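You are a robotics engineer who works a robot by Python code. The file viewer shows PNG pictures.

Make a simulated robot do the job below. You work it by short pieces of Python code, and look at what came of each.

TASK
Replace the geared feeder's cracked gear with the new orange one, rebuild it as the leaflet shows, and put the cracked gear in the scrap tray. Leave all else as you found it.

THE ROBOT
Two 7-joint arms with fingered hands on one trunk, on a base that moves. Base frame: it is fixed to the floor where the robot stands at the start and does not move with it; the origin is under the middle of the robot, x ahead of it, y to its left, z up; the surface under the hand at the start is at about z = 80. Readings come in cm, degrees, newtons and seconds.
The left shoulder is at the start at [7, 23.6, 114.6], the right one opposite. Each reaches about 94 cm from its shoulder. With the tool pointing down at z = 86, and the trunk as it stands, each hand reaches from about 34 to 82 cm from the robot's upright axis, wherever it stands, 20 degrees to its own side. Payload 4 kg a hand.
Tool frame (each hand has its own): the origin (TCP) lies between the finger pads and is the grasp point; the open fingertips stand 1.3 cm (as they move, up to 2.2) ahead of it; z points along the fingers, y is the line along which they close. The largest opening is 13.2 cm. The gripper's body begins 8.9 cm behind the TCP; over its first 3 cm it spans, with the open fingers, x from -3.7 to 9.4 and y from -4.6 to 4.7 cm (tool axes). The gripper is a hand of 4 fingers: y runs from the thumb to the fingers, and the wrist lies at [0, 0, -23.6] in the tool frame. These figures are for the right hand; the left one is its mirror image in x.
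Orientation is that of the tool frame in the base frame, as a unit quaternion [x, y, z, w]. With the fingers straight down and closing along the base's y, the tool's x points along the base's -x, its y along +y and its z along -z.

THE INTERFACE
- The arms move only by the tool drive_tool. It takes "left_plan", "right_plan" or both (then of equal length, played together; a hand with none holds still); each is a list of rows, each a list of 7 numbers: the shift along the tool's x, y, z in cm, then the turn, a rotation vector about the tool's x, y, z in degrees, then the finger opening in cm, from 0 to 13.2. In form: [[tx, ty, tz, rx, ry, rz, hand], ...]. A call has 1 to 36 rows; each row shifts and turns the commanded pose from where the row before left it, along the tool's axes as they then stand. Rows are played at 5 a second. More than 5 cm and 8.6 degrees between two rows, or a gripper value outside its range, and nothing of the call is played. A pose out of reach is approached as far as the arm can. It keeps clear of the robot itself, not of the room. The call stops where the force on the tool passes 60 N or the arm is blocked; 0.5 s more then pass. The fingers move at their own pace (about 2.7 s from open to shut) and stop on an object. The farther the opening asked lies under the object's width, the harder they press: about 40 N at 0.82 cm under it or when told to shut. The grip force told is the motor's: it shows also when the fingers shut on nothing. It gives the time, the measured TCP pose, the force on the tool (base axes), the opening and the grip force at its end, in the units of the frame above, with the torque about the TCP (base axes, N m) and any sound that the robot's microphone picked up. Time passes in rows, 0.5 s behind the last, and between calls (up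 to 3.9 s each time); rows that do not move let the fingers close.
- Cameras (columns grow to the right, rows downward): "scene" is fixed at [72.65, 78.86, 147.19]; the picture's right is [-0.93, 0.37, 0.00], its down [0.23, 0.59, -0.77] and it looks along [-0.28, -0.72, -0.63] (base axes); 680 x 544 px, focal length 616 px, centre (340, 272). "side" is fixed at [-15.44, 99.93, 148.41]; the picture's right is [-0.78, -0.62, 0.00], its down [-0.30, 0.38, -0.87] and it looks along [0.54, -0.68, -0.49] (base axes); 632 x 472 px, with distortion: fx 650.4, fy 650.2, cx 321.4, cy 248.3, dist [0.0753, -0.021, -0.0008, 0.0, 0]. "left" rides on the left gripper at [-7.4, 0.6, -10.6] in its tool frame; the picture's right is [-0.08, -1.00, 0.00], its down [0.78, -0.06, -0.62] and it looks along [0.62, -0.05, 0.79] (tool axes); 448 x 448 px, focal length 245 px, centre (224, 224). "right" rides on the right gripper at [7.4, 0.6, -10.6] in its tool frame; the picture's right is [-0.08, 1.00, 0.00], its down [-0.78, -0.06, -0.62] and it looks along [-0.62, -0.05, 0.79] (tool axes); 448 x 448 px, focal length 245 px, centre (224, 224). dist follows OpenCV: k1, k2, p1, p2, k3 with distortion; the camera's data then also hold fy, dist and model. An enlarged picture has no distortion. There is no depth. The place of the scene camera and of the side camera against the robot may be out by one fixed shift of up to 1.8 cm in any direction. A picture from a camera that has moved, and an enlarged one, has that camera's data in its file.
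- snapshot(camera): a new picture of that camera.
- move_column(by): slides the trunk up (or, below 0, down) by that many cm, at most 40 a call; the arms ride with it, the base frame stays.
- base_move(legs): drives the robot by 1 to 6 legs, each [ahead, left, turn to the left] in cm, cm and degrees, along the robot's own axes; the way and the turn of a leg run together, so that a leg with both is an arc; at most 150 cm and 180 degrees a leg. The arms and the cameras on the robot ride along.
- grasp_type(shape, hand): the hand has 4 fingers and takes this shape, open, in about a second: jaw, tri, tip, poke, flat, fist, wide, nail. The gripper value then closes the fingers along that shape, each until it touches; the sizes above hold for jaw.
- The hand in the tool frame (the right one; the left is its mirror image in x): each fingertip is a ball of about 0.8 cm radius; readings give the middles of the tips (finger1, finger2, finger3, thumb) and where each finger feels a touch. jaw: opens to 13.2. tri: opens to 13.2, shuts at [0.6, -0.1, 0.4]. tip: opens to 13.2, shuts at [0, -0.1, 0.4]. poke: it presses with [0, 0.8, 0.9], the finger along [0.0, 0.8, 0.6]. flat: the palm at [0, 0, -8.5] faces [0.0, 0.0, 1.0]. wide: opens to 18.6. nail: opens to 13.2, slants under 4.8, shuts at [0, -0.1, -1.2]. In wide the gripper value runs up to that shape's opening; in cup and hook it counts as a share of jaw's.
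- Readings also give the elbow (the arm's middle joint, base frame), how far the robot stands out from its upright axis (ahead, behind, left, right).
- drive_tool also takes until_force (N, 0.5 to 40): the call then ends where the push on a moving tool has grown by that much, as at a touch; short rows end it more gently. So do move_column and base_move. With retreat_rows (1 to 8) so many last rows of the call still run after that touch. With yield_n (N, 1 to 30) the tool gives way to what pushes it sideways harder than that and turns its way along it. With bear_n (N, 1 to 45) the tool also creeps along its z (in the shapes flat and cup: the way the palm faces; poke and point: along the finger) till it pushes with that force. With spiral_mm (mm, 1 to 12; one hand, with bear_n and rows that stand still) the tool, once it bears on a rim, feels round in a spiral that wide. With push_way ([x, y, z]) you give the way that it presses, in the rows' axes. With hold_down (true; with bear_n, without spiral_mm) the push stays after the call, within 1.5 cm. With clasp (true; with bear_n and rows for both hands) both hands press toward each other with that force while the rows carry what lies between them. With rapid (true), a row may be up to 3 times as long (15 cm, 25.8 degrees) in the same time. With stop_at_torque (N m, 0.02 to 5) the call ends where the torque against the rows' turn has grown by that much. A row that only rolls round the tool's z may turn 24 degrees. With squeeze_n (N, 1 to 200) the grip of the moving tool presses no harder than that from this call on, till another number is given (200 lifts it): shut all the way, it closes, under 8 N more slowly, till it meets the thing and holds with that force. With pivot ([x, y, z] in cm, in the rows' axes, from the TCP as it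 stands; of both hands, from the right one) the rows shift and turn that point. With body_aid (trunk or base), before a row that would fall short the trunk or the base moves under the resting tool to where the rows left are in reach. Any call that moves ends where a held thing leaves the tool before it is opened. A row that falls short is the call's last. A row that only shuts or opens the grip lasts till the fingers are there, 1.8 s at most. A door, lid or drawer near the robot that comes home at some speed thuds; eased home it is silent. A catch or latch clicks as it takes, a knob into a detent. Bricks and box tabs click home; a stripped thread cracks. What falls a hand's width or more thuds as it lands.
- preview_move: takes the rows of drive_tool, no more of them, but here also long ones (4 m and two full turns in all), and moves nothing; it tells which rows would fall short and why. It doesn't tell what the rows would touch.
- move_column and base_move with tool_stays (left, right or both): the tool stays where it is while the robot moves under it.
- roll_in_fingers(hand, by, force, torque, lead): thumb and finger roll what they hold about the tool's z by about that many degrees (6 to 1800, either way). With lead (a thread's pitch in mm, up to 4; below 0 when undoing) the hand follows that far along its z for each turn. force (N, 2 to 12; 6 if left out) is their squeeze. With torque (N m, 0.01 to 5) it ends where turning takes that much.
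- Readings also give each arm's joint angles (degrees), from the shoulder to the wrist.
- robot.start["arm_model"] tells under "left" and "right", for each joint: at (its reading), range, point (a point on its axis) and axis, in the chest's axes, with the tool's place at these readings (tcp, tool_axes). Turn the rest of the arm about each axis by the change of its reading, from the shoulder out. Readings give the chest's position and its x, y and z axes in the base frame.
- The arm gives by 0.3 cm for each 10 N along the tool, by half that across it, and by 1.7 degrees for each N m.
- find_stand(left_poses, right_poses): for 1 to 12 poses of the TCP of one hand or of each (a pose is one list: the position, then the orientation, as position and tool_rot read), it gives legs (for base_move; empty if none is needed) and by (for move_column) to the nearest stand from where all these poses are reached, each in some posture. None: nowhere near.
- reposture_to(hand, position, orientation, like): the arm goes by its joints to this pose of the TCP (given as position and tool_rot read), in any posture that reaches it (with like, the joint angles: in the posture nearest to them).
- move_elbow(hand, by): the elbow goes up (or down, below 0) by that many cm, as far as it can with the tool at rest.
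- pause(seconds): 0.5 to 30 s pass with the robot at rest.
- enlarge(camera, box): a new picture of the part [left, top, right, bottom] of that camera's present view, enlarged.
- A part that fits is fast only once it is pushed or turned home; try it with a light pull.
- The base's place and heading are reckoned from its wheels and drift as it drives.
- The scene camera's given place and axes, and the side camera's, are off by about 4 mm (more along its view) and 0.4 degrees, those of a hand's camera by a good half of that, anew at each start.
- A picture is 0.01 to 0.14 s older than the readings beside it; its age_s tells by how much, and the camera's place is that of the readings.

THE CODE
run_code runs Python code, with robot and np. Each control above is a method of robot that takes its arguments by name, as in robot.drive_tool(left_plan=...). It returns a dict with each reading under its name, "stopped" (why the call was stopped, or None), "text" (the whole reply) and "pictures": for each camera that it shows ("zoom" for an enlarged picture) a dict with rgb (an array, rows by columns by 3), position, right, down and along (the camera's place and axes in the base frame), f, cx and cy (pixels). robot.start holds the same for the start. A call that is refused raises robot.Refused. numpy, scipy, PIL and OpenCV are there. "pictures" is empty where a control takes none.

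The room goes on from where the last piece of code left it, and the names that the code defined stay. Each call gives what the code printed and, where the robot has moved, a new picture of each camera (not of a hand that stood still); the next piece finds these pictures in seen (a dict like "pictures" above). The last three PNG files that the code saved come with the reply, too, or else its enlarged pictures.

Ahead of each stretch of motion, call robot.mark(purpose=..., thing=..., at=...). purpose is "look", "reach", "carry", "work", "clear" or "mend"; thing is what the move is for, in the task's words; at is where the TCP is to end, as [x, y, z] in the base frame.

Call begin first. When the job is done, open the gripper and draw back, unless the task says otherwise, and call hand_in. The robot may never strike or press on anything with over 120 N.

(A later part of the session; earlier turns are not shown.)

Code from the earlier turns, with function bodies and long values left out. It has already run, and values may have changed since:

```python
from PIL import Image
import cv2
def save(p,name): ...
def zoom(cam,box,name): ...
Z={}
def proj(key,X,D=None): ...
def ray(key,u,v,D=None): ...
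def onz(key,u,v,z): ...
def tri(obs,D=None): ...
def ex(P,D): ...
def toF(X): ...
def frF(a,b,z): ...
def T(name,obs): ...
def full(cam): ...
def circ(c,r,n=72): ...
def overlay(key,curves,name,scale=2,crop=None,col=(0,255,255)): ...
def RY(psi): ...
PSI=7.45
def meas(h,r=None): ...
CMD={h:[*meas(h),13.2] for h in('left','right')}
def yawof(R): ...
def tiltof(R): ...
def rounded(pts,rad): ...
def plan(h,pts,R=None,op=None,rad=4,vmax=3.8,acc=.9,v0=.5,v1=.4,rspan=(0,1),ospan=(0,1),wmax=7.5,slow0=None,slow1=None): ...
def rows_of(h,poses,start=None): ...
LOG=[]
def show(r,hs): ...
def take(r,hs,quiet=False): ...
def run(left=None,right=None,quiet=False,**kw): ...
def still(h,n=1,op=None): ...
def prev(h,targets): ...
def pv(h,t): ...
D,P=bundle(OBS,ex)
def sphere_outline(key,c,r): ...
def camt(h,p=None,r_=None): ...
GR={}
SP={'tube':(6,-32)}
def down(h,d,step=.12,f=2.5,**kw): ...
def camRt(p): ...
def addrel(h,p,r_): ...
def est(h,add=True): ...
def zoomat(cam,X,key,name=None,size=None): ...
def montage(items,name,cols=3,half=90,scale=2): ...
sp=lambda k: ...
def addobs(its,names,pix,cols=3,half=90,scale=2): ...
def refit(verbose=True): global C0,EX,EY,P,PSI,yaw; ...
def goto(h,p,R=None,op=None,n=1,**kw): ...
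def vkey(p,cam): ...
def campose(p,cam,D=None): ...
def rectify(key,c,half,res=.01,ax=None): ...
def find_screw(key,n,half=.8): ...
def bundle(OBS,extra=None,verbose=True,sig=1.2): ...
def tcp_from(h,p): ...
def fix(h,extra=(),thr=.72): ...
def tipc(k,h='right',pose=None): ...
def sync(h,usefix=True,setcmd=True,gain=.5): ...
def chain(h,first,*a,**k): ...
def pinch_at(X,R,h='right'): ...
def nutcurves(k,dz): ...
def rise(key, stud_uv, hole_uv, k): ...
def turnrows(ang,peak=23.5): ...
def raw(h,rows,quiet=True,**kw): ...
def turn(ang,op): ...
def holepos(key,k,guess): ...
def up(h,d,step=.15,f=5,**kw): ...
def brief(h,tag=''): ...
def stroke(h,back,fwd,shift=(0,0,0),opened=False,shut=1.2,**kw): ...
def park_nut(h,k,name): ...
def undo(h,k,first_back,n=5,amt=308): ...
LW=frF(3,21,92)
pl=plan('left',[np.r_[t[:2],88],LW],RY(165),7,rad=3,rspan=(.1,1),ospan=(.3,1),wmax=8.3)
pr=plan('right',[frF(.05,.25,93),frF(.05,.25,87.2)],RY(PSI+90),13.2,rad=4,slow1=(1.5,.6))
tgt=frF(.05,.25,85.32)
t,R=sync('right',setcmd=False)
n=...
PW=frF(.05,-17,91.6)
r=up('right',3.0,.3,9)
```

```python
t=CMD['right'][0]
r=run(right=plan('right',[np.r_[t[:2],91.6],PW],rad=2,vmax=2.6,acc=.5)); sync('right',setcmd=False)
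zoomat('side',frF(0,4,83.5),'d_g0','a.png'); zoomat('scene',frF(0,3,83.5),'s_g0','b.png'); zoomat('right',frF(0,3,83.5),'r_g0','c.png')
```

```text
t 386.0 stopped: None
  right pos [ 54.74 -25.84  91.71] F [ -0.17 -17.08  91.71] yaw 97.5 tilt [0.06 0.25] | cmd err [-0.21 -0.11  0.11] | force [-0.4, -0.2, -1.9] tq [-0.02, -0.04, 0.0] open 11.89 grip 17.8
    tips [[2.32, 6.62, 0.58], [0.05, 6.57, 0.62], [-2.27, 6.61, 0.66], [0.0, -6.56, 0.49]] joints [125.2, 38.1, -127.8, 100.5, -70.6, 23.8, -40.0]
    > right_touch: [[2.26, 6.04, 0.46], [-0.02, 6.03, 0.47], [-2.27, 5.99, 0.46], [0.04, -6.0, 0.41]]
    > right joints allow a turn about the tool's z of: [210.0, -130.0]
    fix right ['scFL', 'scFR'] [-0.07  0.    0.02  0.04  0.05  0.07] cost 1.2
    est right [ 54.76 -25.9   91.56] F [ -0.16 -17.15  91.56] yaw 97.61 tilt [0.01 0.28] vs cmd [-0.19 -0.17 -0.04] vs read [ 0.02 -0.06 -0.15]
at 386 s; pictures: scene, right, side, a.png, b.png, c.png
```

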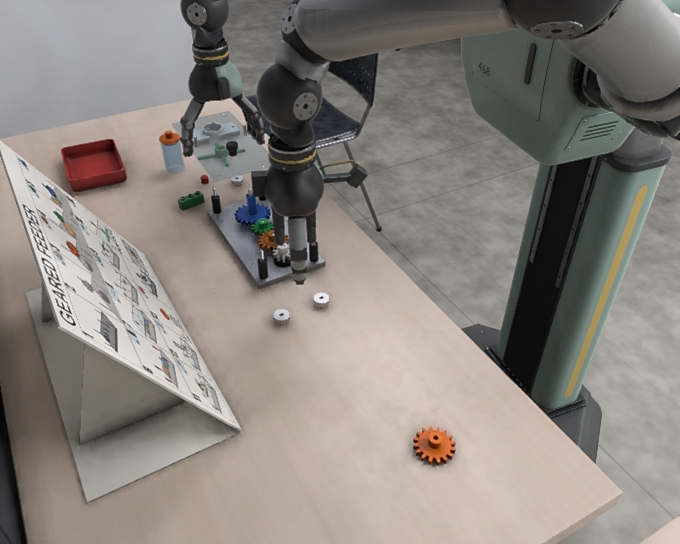

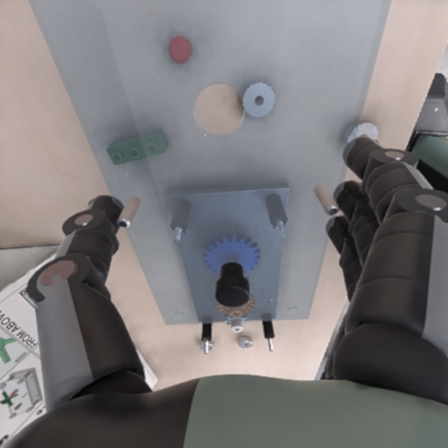

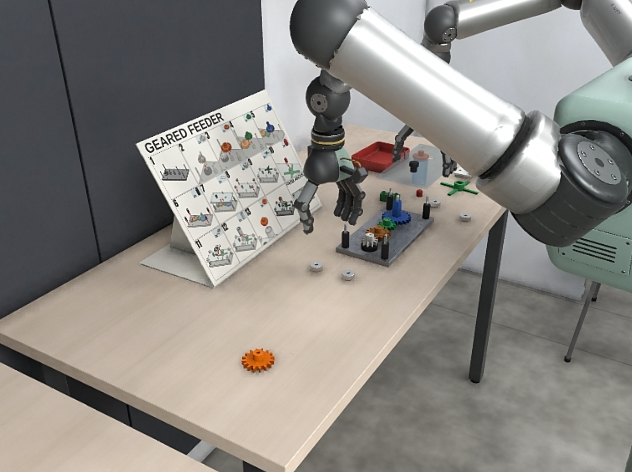

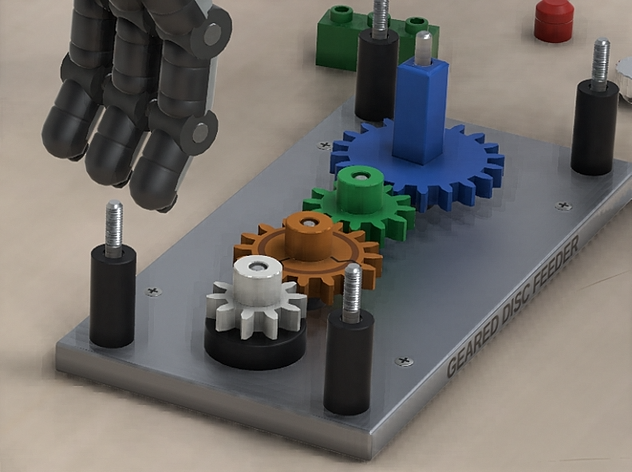

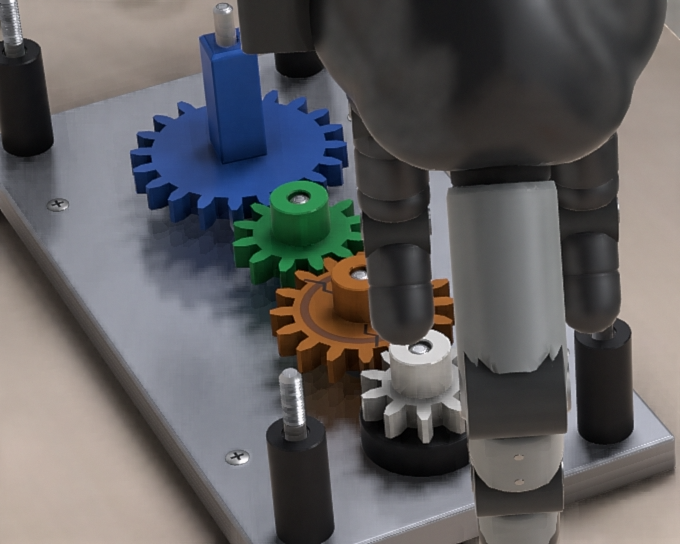

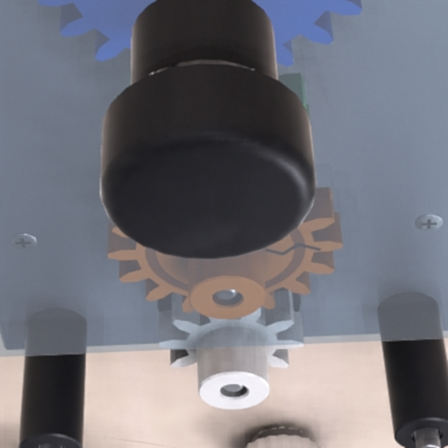

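```python
G=T('old hub top',[('d_g0',309,222),('r_g0',228,297)]); T('green',[('d_g0',358,176),('s_g0',299,197)]); T('pinion',[('d_g0',257,265),('s_g0',420,347),('r_g0',235,390)])
GEAR=(0.,toF(G)[1])
robot.mark(purpose='reach',thing="the cracked gear",at=frF(*GEAR,84.9).tolist())
r=take(robot.grasp_type(shape='tip',hand='left'),['left'],True); CMD['left'][2]=13.2
pl=plan('left',[frF(*GEAR,92),frF(*GEAR,86.8)],RY(PSI+90),3.2,rad=3.5,rspan=(0,.8),ospan=(0,.55),wmax=8.3,slow1=(1.5,.6))
print(len(pl)); r=run(left=pl); tl,Rl=sync('left',setcmd=False)
zoomat('left',frF(*GEAR,83.5),'l_g1','a.png',130); zoomat('scene',frF(0,4,84.5),'s_g1','b.png'); zoomat('side',frF(0,4,84.5),'d_g1','c.png')
```

```text
old hub top [-0.02  4.58 84.37] [52.07 -4.34 84.37] [array([0.5, 0.3]), array([-0.8,  0.5])]
green [ 0.06  0.49 84.45] [52.68 -8.39 84.45] [array([ 0.2, -0.3]), array([0. , 0.5])]
pinion [-0.01  8.57 84.38] [51.56 -0.39 84.38] [array([0.9, 1.6]), array([-0.9, -0.8]), array([-1. ,  1.5])]
14
t 390.9 stopped: None
  left pos [52.05 -4.32 86.87] F [-0.04  4.6  86.87] yaw 97.4 tilt [0.16 0.01] | cmd err [-0.04  0.01  0.07] | force [-0.3, 0.8, 0.7] tq [-0.01, -0.07, 0.0] open 3.18 grip 0.0
    tips [[-2.32, 10.3, -1.18], [0.03, 2.41, 0.43], [2.26, 10.15, -1.2], [-0.05, -2.63, 0.42]] joints [121.5, -4.2, -127.5, 90.2, -49.9, 30.9, 12.5]
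    > right_touch: [[2.28, 5.96, 0.5], [0.03, 5.96, 0.52], [-2.28, 5.97, 0.52], [0.02, -5.93, 0.39]]
    > left joints allow a turn about the tool's z of: [200.0, -170.0]
    fix left ['scNL', 'scFL', 'scNR', 'scFR'] [ 0.1   0.14  0.04  0.06 -0.08 -0.04] cost 4.0
    est left [52.18 -4.37 86.86] F [ 0.08  4.54 86.86] yaw 97.45 tilt [0.22 0.12] vs cmd [ 0.09 -0.03  0.06] vs read [ 0.13 -0.05 -0.01]
at 391 s; pictures: scene, left, side, a.png, b.png, c.png
```

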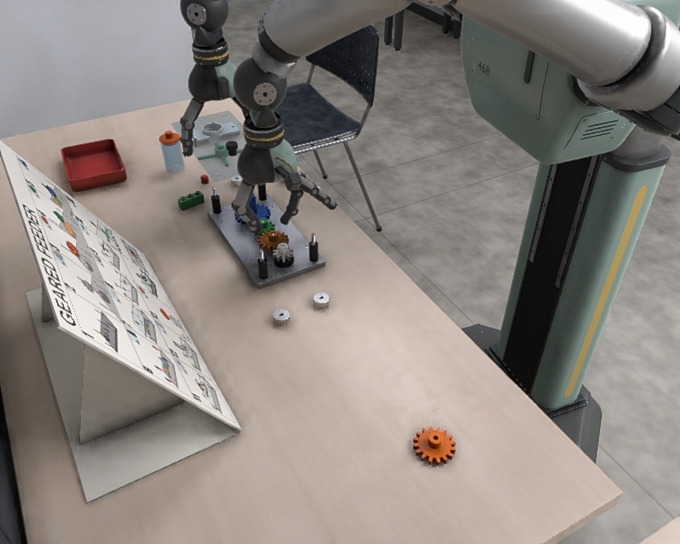

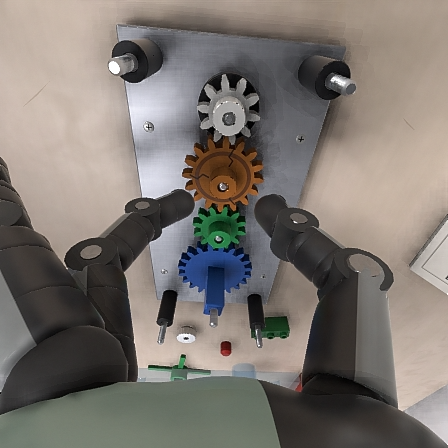

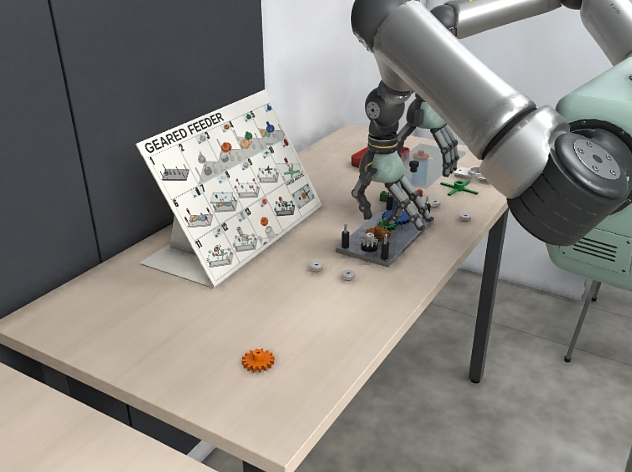

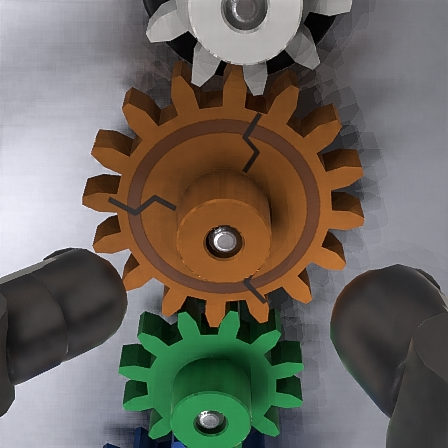

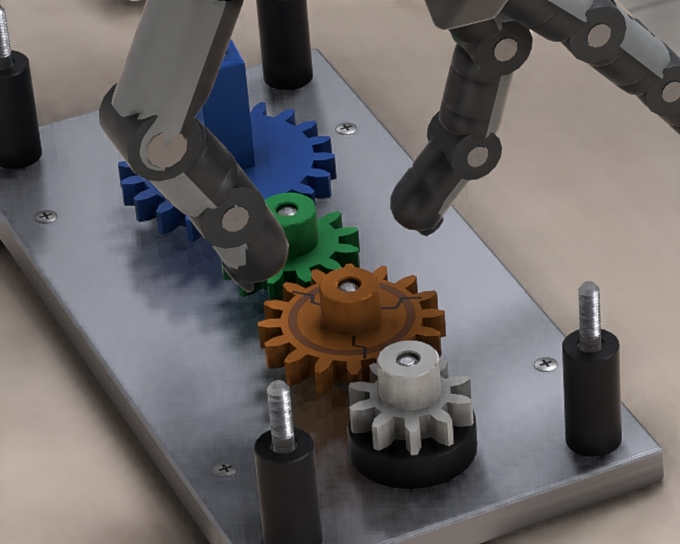

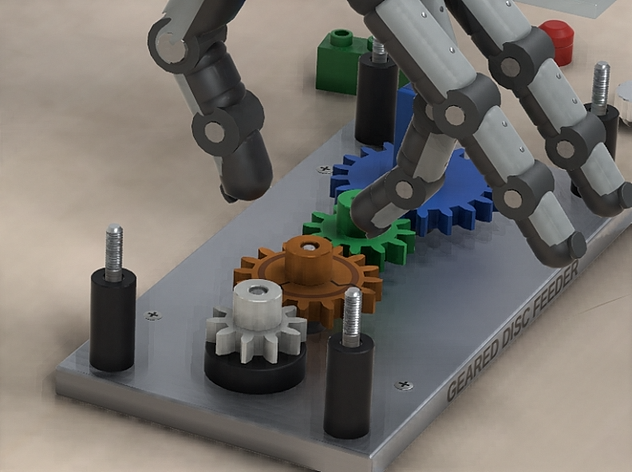

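```python
zoomat('left',frF(*GEAR,84.3),'l_g1z')
cv=[circ(frF(0,4.58,84.4),.9),circ(frF(0,4.58,83.2),.9),circ(frF(0,4.58,83.2),2.7),circ(frF(0,4.58,84.4),.35)]
overlay('l_g1z',cv,'a.png',2); overlay('s_g1',cv,'b.png',4,(240,220,470,420))
im=rectify('l_g1',frF(0,4.58,83.2),6.5,.015); Image.fromarray(im).save('c.png')
```

```text
at 391 s; pictures: a.png, b.png, c.png
```

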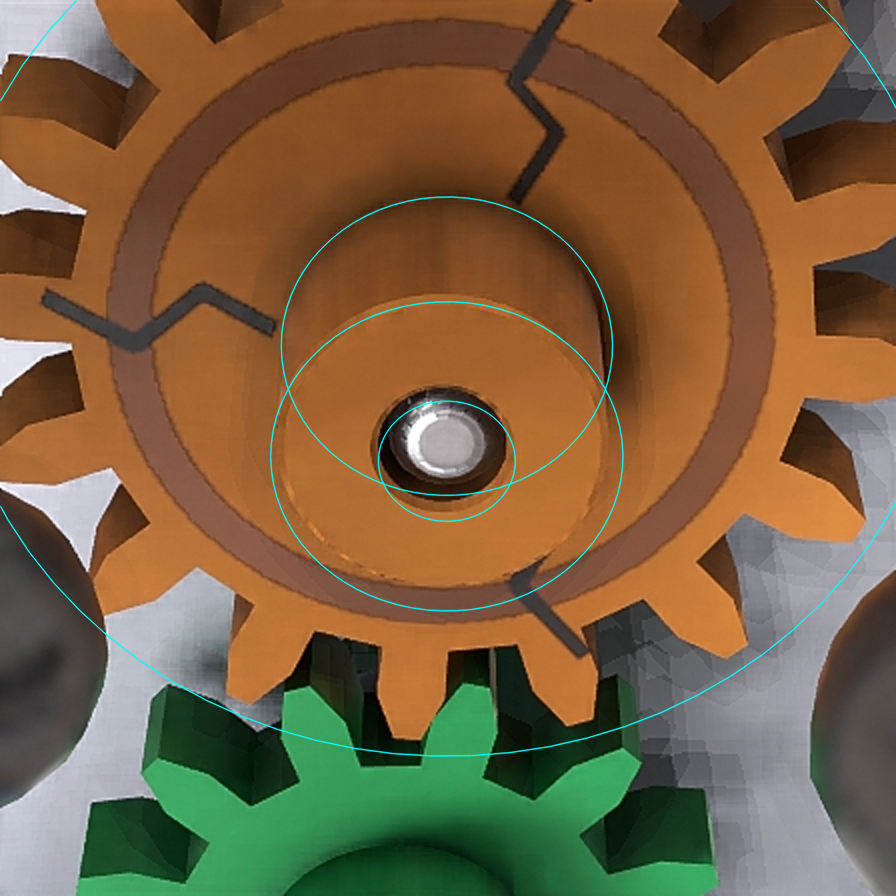

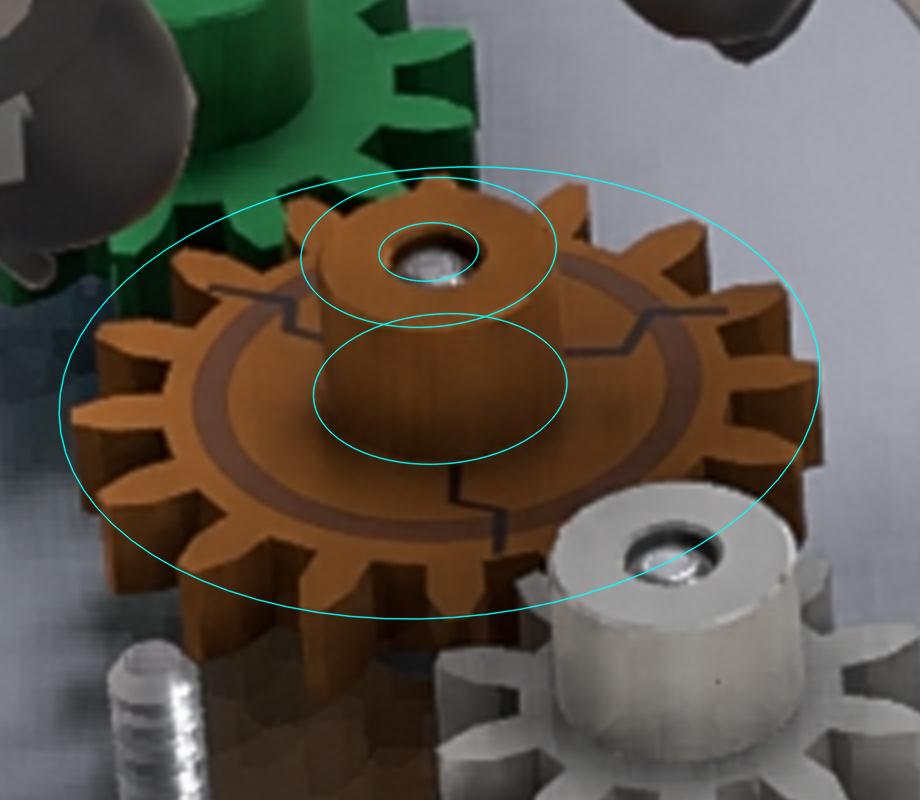

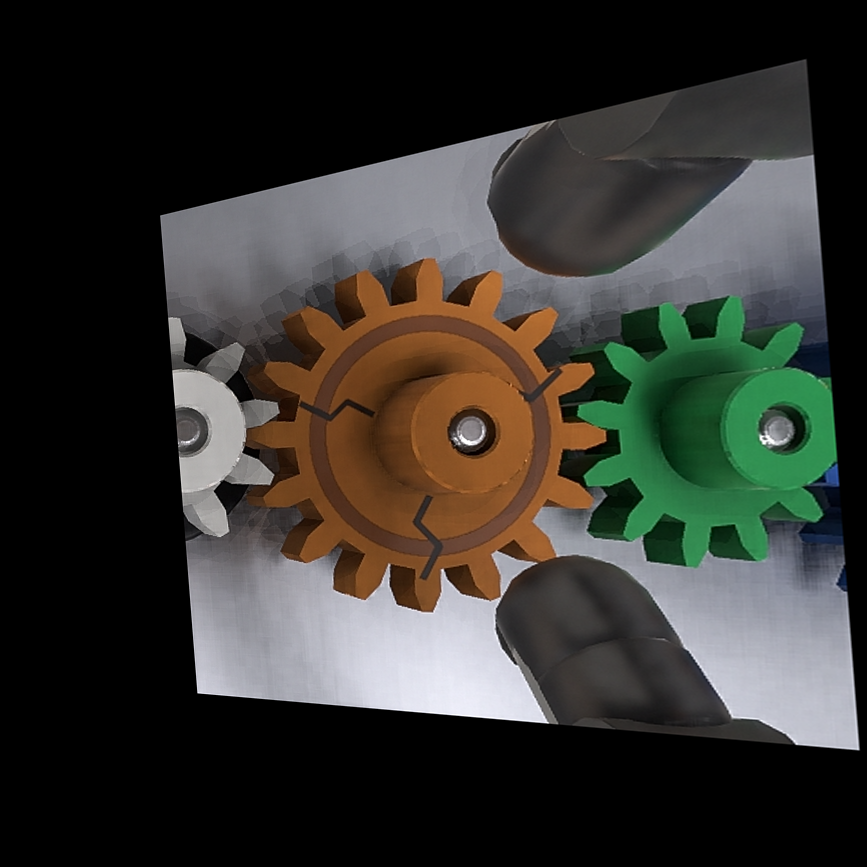

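```python
GEAR=(-.02,4.62)
CMD['left'][0]+=.6*(tl-CMD['left'][0])
tgt=frF(*GEAR,85.1)
r=run(left=plan('left',[tgt+[0,0,.9],tgt],RY(PSI+90),2.5,rad=.3,v0=.5,v1=.2,vmax=.5),quiet=True); brief('left')
r=down('left',.6,.08,1.3,quiet=True); brief('left')
r=run(left=still('left',1,.6),squeeze_n=10); t,R=sync('left',setcmd=False); GR['old']=[t.copy(),R.copy()]
zoomat('left',frF(*GEAR,84),'l_g2','a.png',130); zoomat('scene',frF(0,4,84.5),'s_g2','b.png')
```

```text
F [-0.15  4.69 85.2 ] yaw 97.4 tilt [0.16 0.01] force [-0.3, 0.1, -0.2] tq [0.0, -0.04, -0.01] grip 0.1 open 2.47 j7 12.6 None []
 F [-0.21  4.59 84.59] yaw 97.4 tilt [0.15 0.17] force [0.4, 0.2, 0.6] tq [0.0, -0.02, 0.01] grip 0.1 open 2.46 j7 12.6 None []
t 394.9 stopped: None
  left pos [51.89 -4.37 84.63] F [-0.2   4.58 84.63] yaw 97.5 tilt [0.16 0.01] | cmd err [-0.17 -0.07  0.13] | force [0.5, 0.3, 2.1] tq [-0.02, -0.08, 0.01] open 1.25 grip 10.5
    tips [[-2.25, 10.03, -1.05], [0.0, 1.57, 0.46], [2.26, 10.15, -1.2], [-0.03, -1.72, 0.4]] joints [119.1, -4.6, -128.2, 90.0, -49.3, 28.5, 12.7]
    > left_mean force: [0.19, -0.06, 0.63]
    > left_touch: [-, [-0.13, 0.84, 0.51], -, [-0.11, -1.32, 0.95]]
    > right_mean force: [-0.28, 0.32, -1.72]
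    > right_touch: [[2.28, 5.97, 0.47], [-0.01, 6.01, 0.45], [-2.24, 6.02, 0.52], [0.04, -6.01, 0.42]]
    > left joints allow a turn about the tool's z of: [200.0, -170.0]
    fix left ['scNL', 'scFL', 'scNR', 'scFR'] [-0.09  0.09  0.04 -0.01  0.02 -0.06] cost 2.2
    est left [52.06 -4.35 84.72] F [-0.03  4.57 84.72] yaw 97.44 tilt [0.26 0.15] vs cmd [ 0.   -0.05  0.22] vs read [0.17 0.02 0.09]
at 395 s; pictures: scene, left, side, a.png, b.png
```

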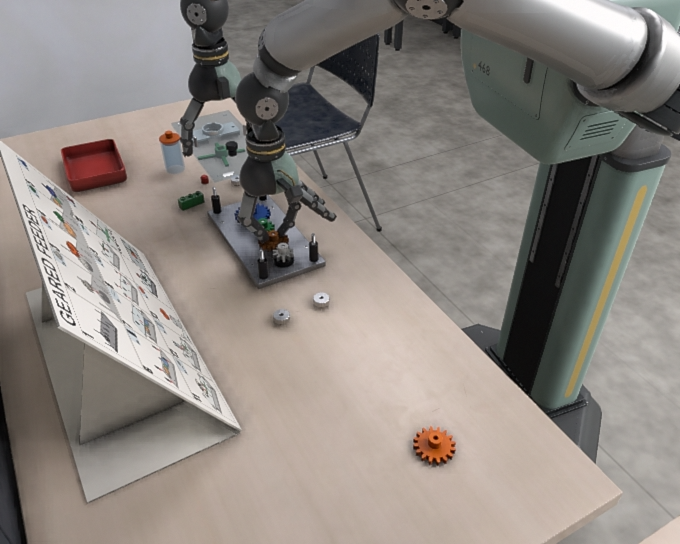

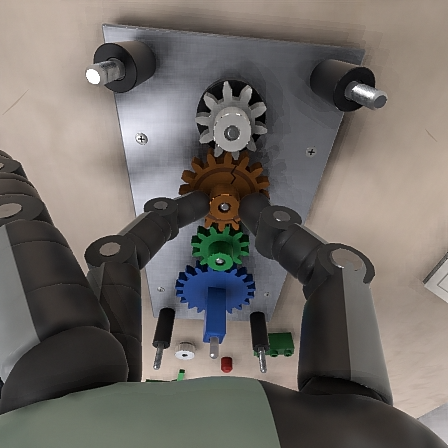

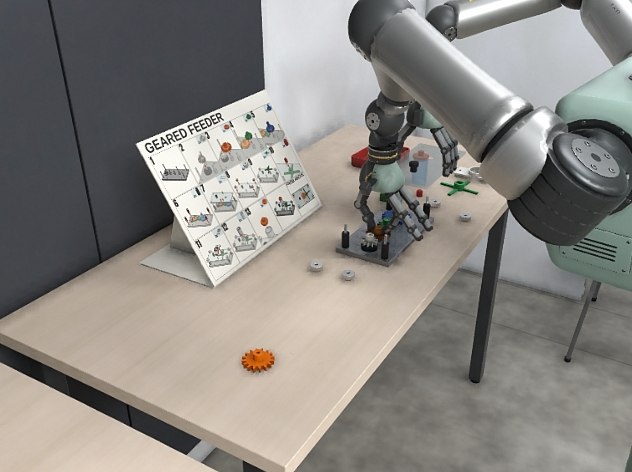

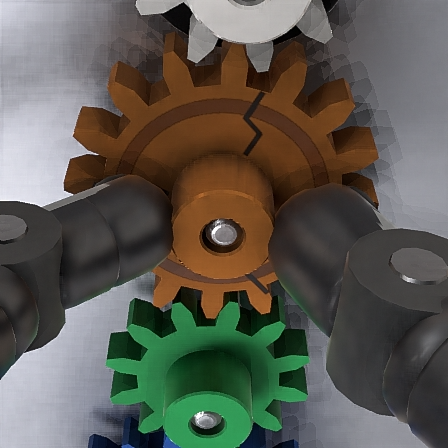

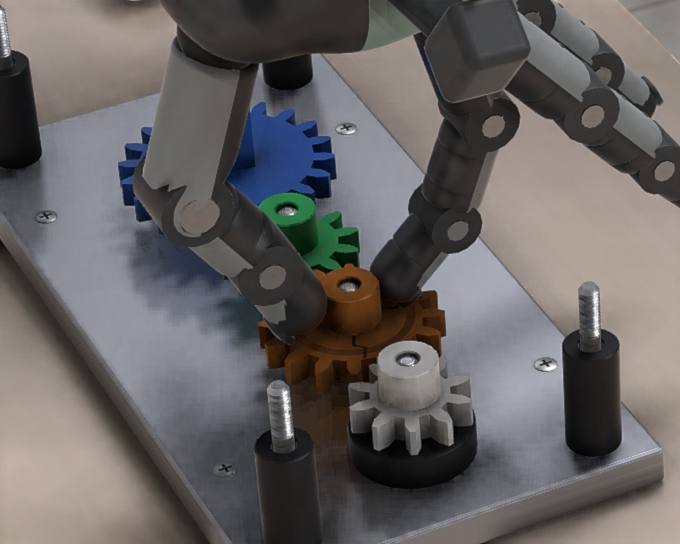

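```python
SP['old']=(-10,19)
robot.mark(purpose='carry',thing="the cracked gear",at=frF(*SP['old'],82.3).tolist())
r=up('left',2.6,.3,6); 
zoomat('scene',frF(0,4,85.5),'s_x','a.png'); zoomat('left',CMD['left'][0]-[0,0,.6],'l_x','b.png',130)
```

```text
t 397.1 stopped: None
  left pos [52.   -4.31 87.14] F [-0.08  4.62 87.14] yaw 97.4 tilt [0.16 0.01] | cmd err [-0.06 -0.01  0.04] | force [0.5, -0.1, -0.2] tq [-0.01, -0.01, -0.02] open 1.36 grip 4.9
    tips [[-2.32, 8.77, -0.1], [-0.05, 1.44, 0.46], [2.21, 8.45, 0.03], [-0.01, -1.58, 0.32]] joints [121.5, -3.9, -126.9, 90.1, -50.6, 30.9, 12.2]
    > left_touch: [-, [-0.2, 0.88, 0.55], -, [-0.18, -1.0, 0.55]]
    > right_touch: [[2.26, 6.03, 0.52], [-0.07, 6.0, 0.51], [-2.22, 6.01, 0.48], [-0.02, -6.06, 0.35]]
    > left joints allow a turn about the tool's z of: [200.0, -170.0]
at 397 s; pictures: scene, left, side, a.png, b.png
```

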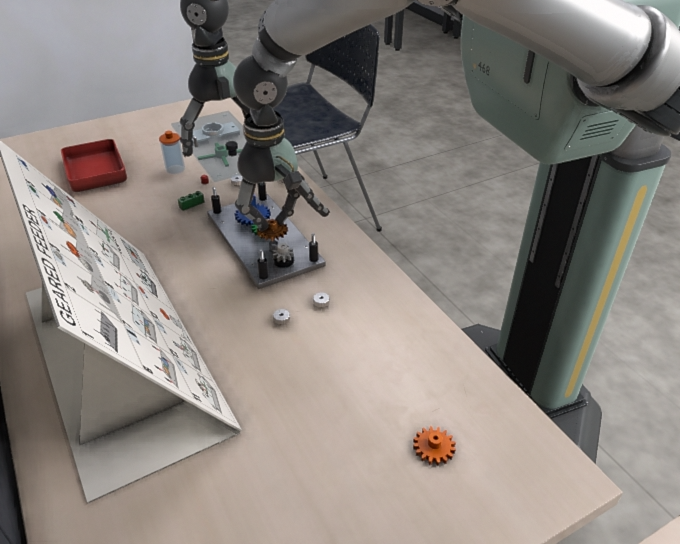

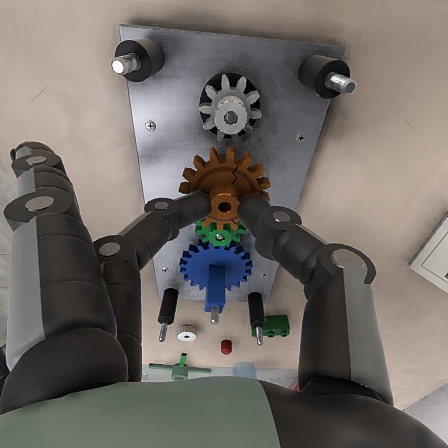

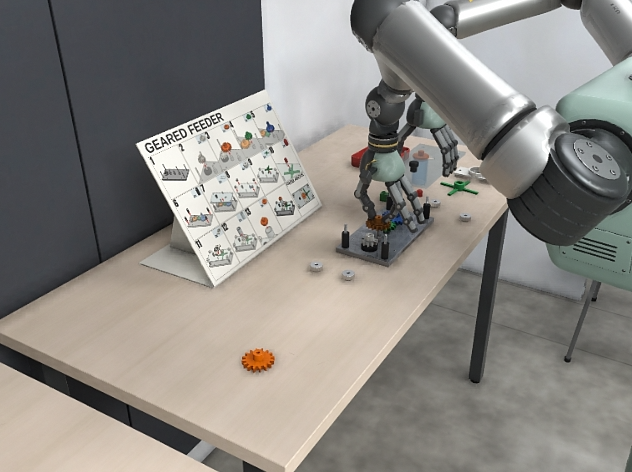

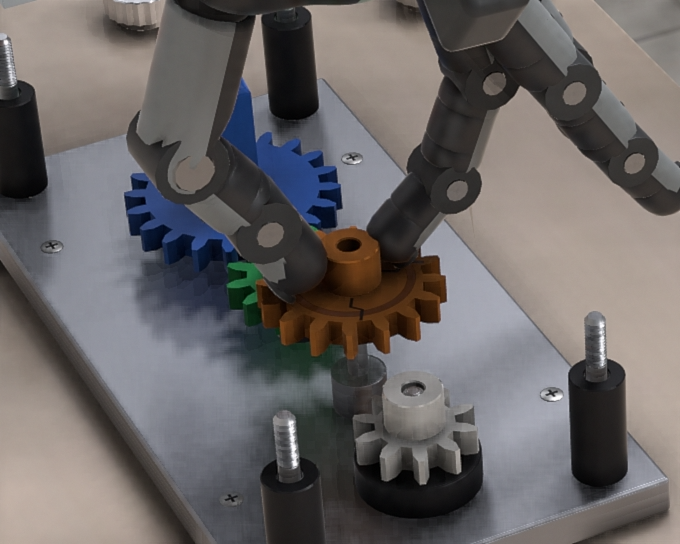

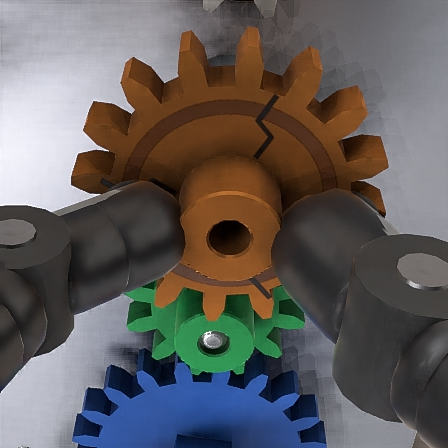

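```python
t=CMD['left'][0]
r=run(left=plan('left',[np.r_[t[:2],90.5],frF(*SP['old'],90.3),frF(*SP['old'],82.9)],rad=[2,4],vmax=3,acc=.7),quiet=True); brief('left')
assert not r['stopped']
r=down('left',1.0,.13,1.5,quiet=True); brief('left'); GR['old_down']=[CMD['left'][0].copy(),CMD['left'][1].copy()]
def phase(key,c,n,rr,color,name=None,half=3.2):
    """angle of a tooth from the feeder's +a axis (anticlockwise from above), by the n-th harmonic on a ring"""
    im=rectify(key,c,half,.01).astype(float); m=color(im).astype(np.float32); N=(im.shape[0]-1)/2
    th=np.radians(np.arange(0,360,.5)); out=[]
    for r_ in rr:
        v=cv2.remap(m,(N-r_*np.sin(th)/.01).astype(np.float32)[None],(N-r_*np.cos(th)/.01).astype(np.float32)[None],cv2.INTER_LINEAR)[0]
        z=(v*np.exp(1j*n*th)).mean(); out.append((round(np.degrees(np.angle(z))/n,1),round(abs(z),2)))
    if name: Image.fromarray(im.astype(np.uint8)).save(name)
    return out
NG=P['newg'].copy()
ims=[rectify(k,[NG[0],NG[1],80.8],3.2,.01) for k in('l2','s3')]
Image.fromarray(np.hstack(ims)).save('a.png')
zoomat('scene',frF(0,4,83.5),'s_g3','b.png'); zoomat('side',frF(0,4,83.5),'d_g3')
Image.fromarray(rectify('s_g3',frF(0,4.62,83.2),7,.014)).save('c.png')
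```

```text
F [-10.24  19.11  82.98] yaw 97.4 tilt [-0.16 -0.01] force [-0.1, -0.1, -0.2] tq [0.04, 0.03, 0.01] grip 4.7 open 1.36 j7 19.2 None ['left_touch: [-, [-0.21, 0.81, 0.5], -, [-0.17, -0.9, 0.52]]']
    fix left ['scNL', 'scFL'] [-0.07  0.02 -0.04  0.03  0.01 -0.04] cost 0.9
    est left [40.29  8.65 82.22] F [-10.    19.    82.22] yaw 97.49 tilt [-0.06  0.15] vs cmd [ 0.   -0.    0.32] vs read [ 0.13 -0.02  0.03]
 F [-10.13  19.03  82.19] yaw 97.4 tilt [-0.16 -0.01] force [0.1, 0.0, 0.1] tq [-0.02, 0.02, 0.02] grip 5.5 open 1.39 j7 18.8 stopped in row 8 (left hand): the force on the tool changed by as much as was asked; the commanded pose now lies on the row's line, as far along as the tool got ['left_touch: [-, [-0.2, 0.84, 0.47], -, [-0.1, -0.88, 0.39]]']
at 402 s; pictures: scene, left, side, a.png, b.png, c.png
```

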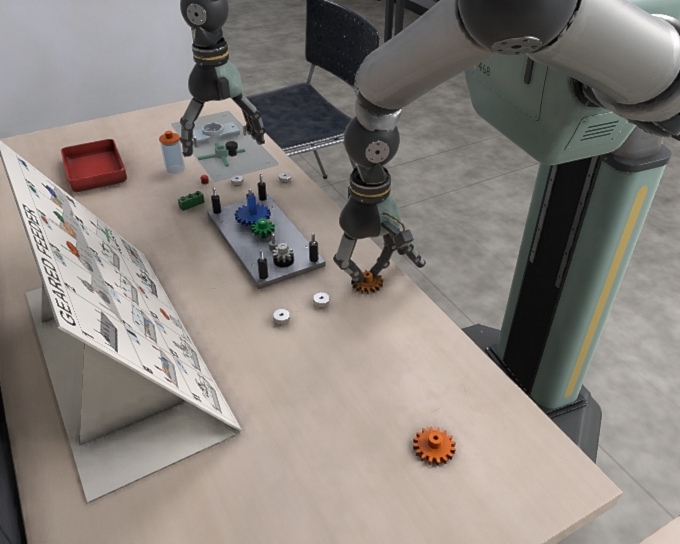

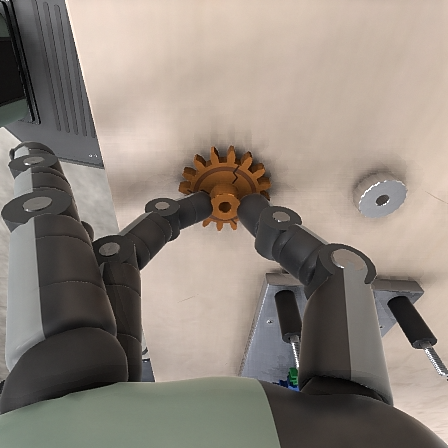

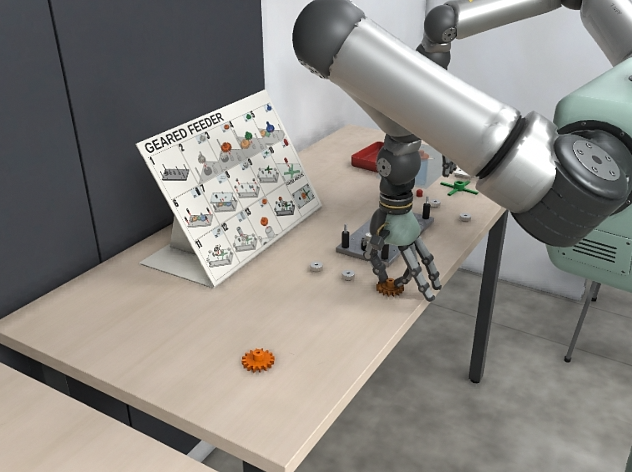

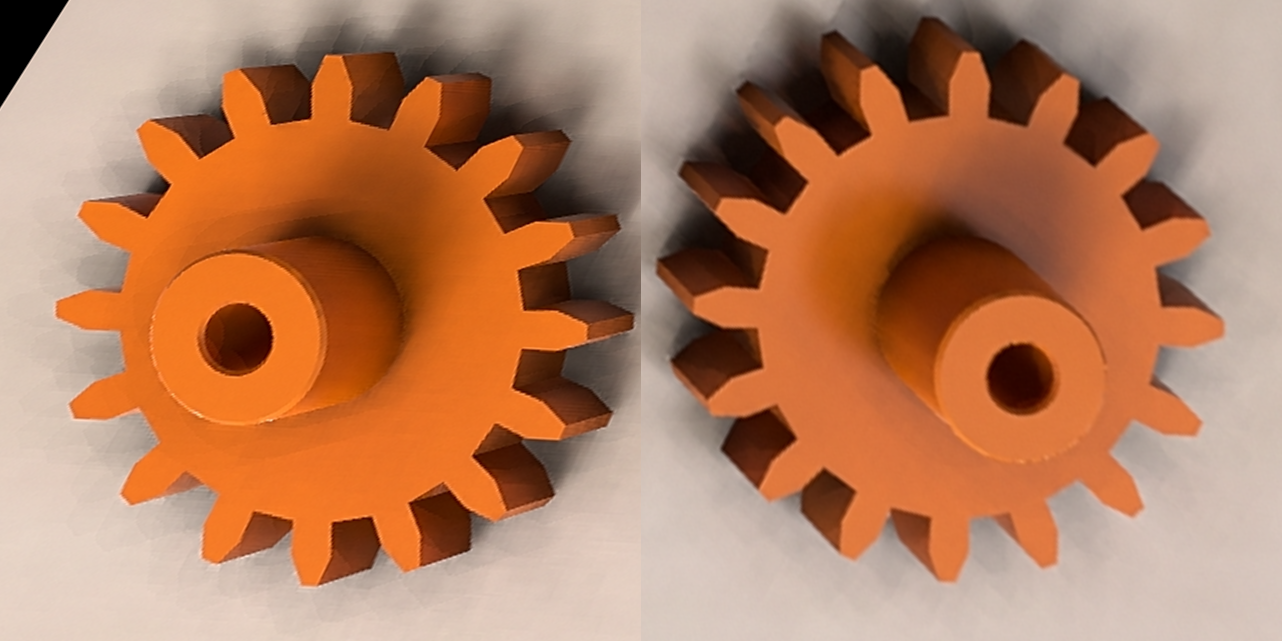

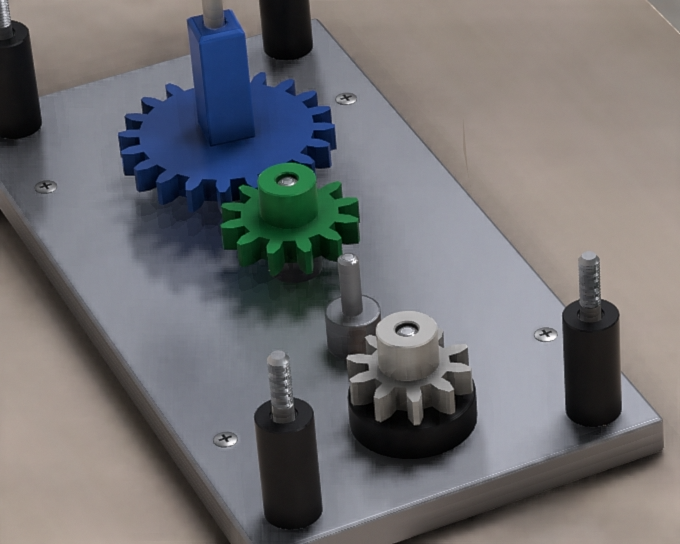

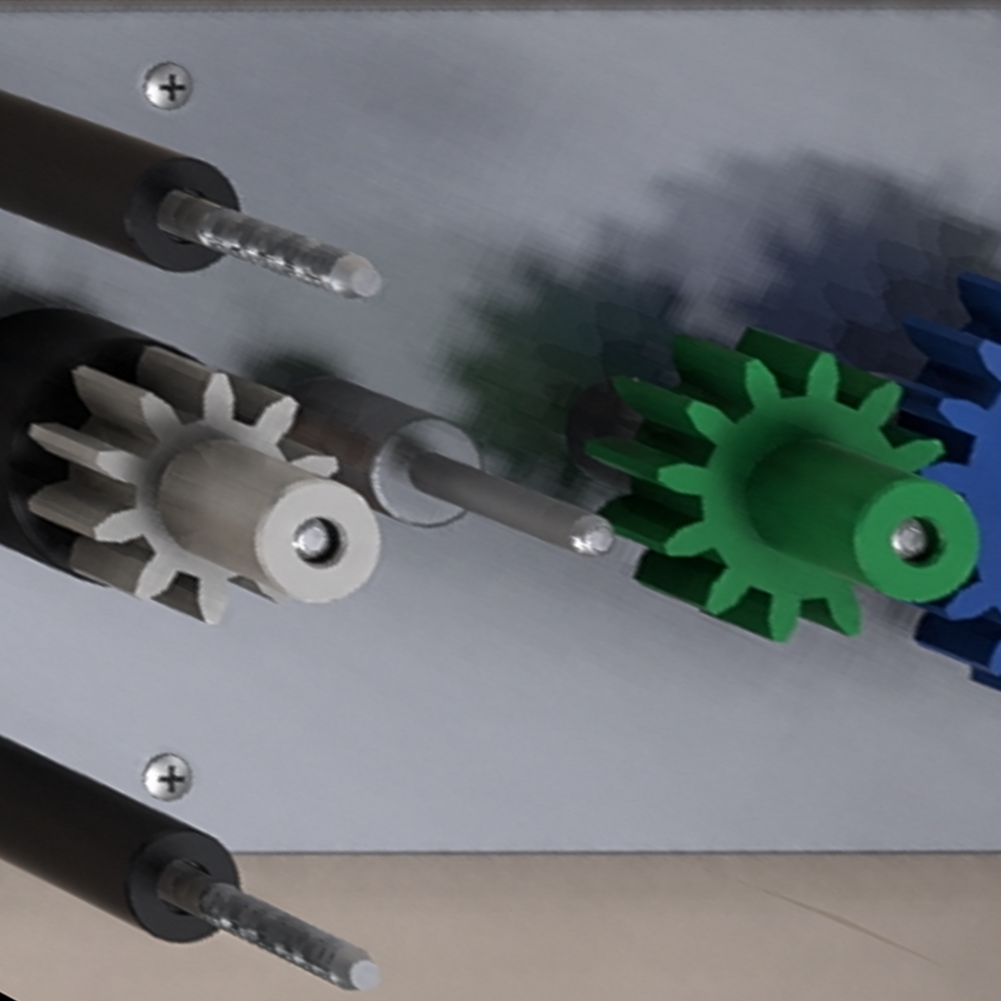

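```python
t,R,_=CMD['left']
robot.mark(purpose='clear',thing="the cracked gear",at=(t+[0,0,4]).tolist())
r=run(left=[[t+[0,0,.03],R,2.1],[t+[0,0,.1],R,2.9]],quiet=True)
robot.mark(purpose='reach',thing="the new orange gear",at=[NG[0],NG[1],82.3])
pl=plan('left',[np.r_[t[:2],87.5],[NG[0],NG[1],87.5],[NG[0],NG[1],84.2]],RY(95.7),3.0,rad=[3,2.6],slow1=(1.2,.6))
r=run(left=pl); tl,Rl=sync('left',setcmd=False)
zoomat('left',[NG[0],NG[1],81.3],'l_n1',None,120); zoomat('scene',[NG[0],NG[1],82],'s_n1')
cv=[circ([NG[0],NG[1],82],.85),circ([NG[0],NG[1],82],.35),circ([NG[0],NG[1],80.8],2.65)]
overlay('l_n1',cv,'a.png',2); overlay('s_n1',tipc('s_n1','left',(tl,Rl))+cv,'b.png',2)
```

```text
t 408.4 stopped: None
  left pos [44.91 40.51 84.23] F [-1.27 49.98 84.23] yaw 95.8 tilt [-0.16 -0.01] | cmd err [-0.08 -0.06  0.03] | force [-0.4, 0.0, 0.4] tq [-0.02, 0.0, 0.0] open 2.83 grip 0.1
    tips [[-2.34, 10.2, -1.13], [-0.05, 2.17, 0.5], [2.25, 10.07, -1.01], [0.0, -2.38, 0.42]] joints [128.3, 66.8, -136.4, 113.5, -74.7, 8.9, -42.2]
    > right_touch: [[2.27, 6.06, 0.46], [0.05, 6.03, 0.43], [-2.31, 5.92, 0.52], [-0.03, -6.07, 0.37]]
    > left joints allow a turn about the tool's z of: [130.0, -210.0]
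    est left [44.84 40.49 84.24] F [-1.34 49.97 84.24] yaw 95.75 tilt [-0.05 -0.14] vs cmd [-0.14 -0.08  0.04] vs read [-0.07 -0.02  0.01]
at 408 s; pictures: scene, left, side, a.png, b.png
```

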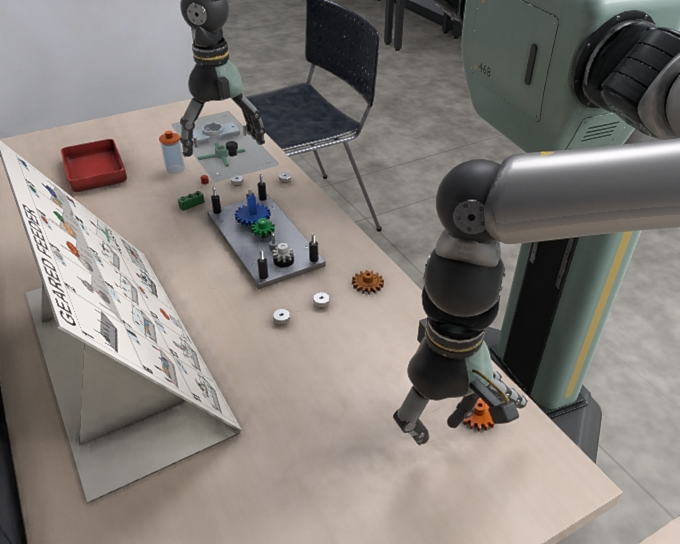

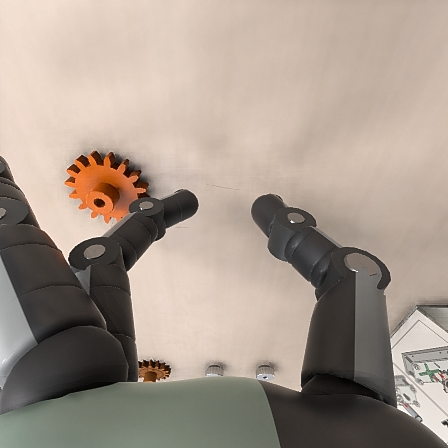

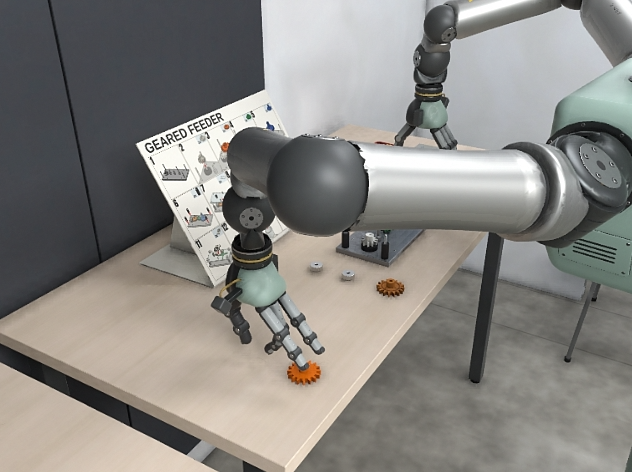

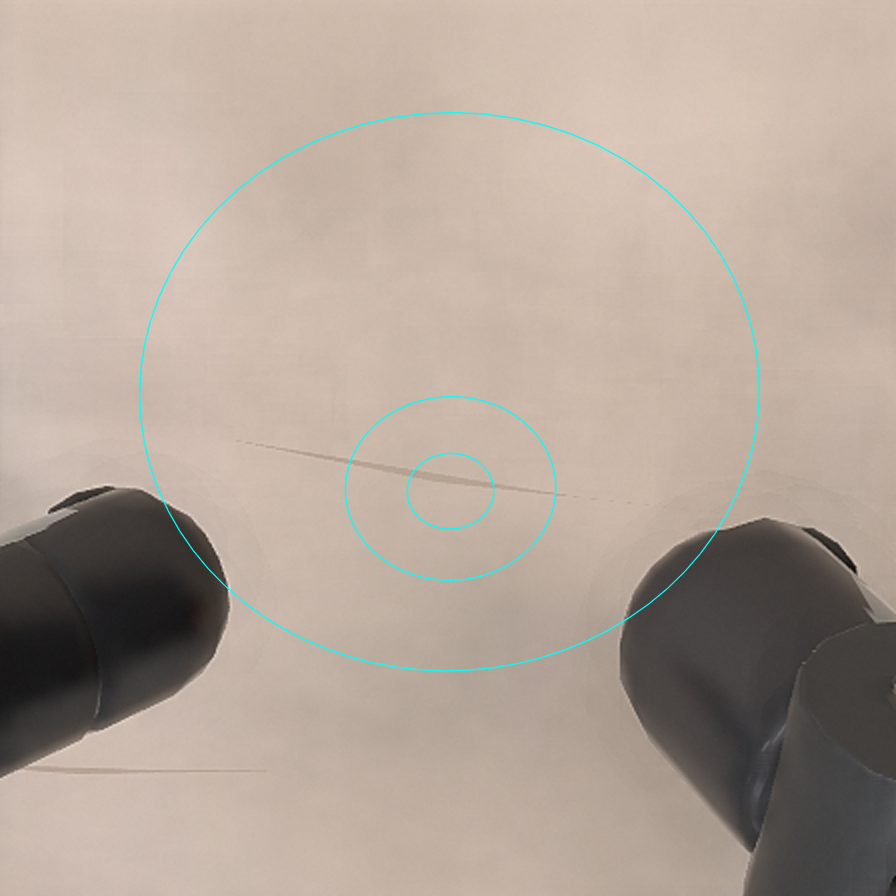

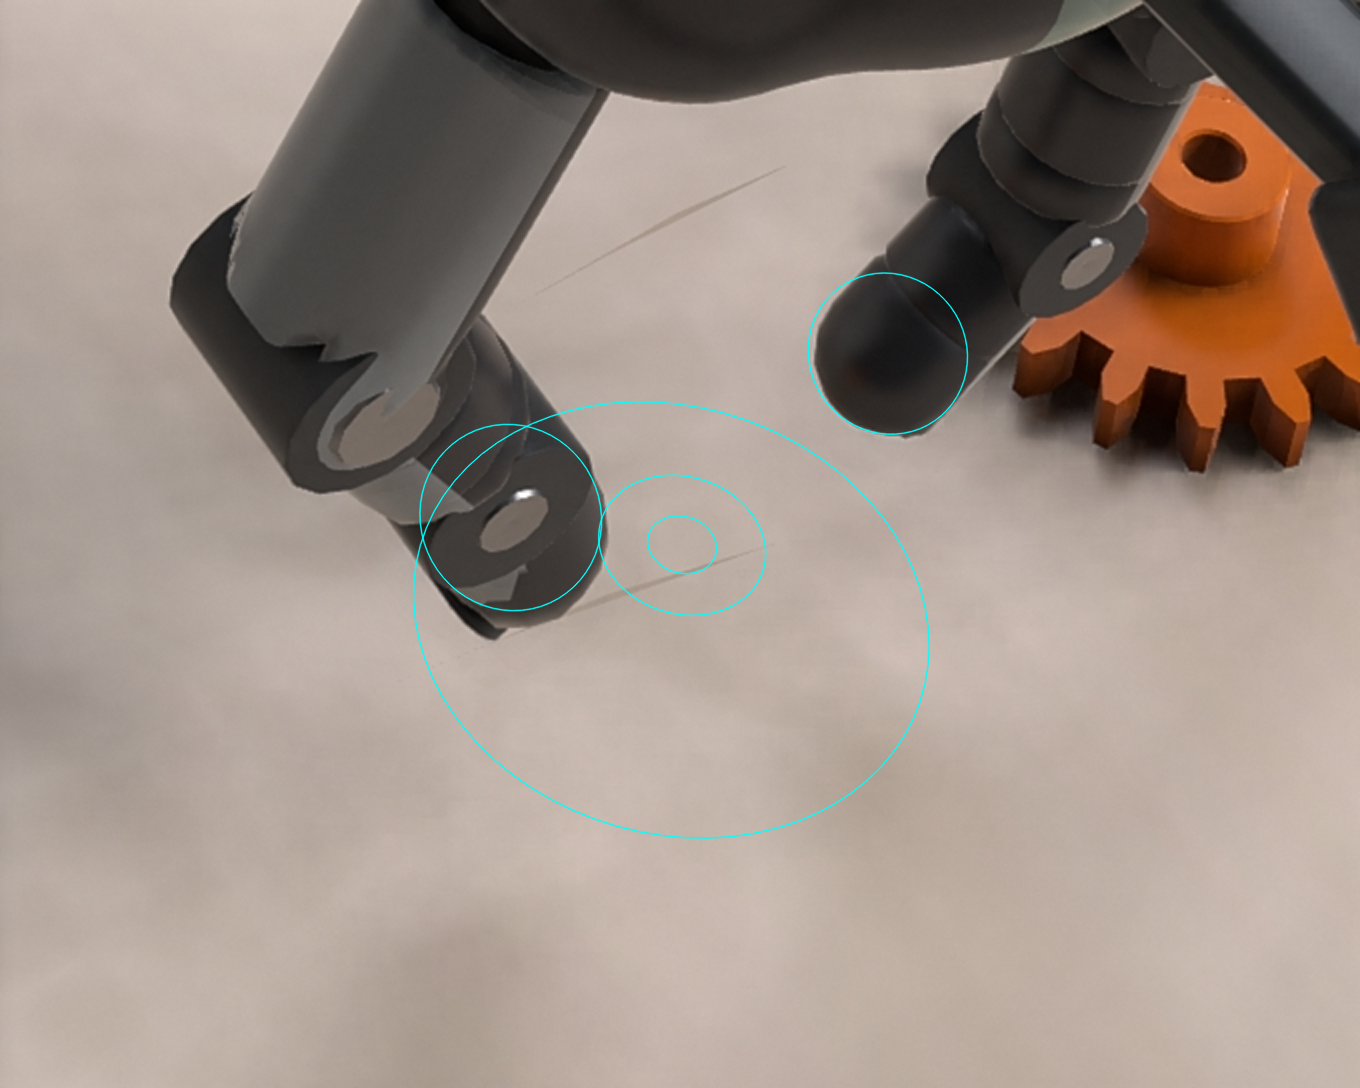

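```python
print(LOG[-1]['text'][-400:])
Z['l_full']=seen['left']; Z['s_full']=seen['scene']
g0=onz('l_full',100,202,82.0); print(g0,toF(g0),onz('s_full',481,405,82.0))
zoomat('left',g0-[0,0,.7],'l_n2','a.png',110); zoomat('scene',g0,'s_n2','b.png'); zoomat('side',g0,'d_n2','c.png')
```

```text
int angles: [125.2, 38.0, -127.8, 100.3, -70.7, 24.0, -40.2]
right_elbow: [31.69, -43.06, 129.83]
left joints allow a turn about the tool's z of: [130.0, -210.0]
trunk travel left (down, up): [-62.7, 31.3]
robot x, y, heading: [-0.29, -0.08, -0.1]
stands out: [62.7, 28.8, 62.8, 51.3]
chest position: [0.37, -0.05, 114.76]
chest axes: [[1.0, 0.0, -0.0036], [0.0, 1.0, -0.0005], [0.0036, 0.0005, 1.0]]
[37.24 38.26 82.  ] [-9.17 48.75 82.  ] [37.18 38.31 82.  ]
at 408 s; pictures: a.png, b.png, c.png
```

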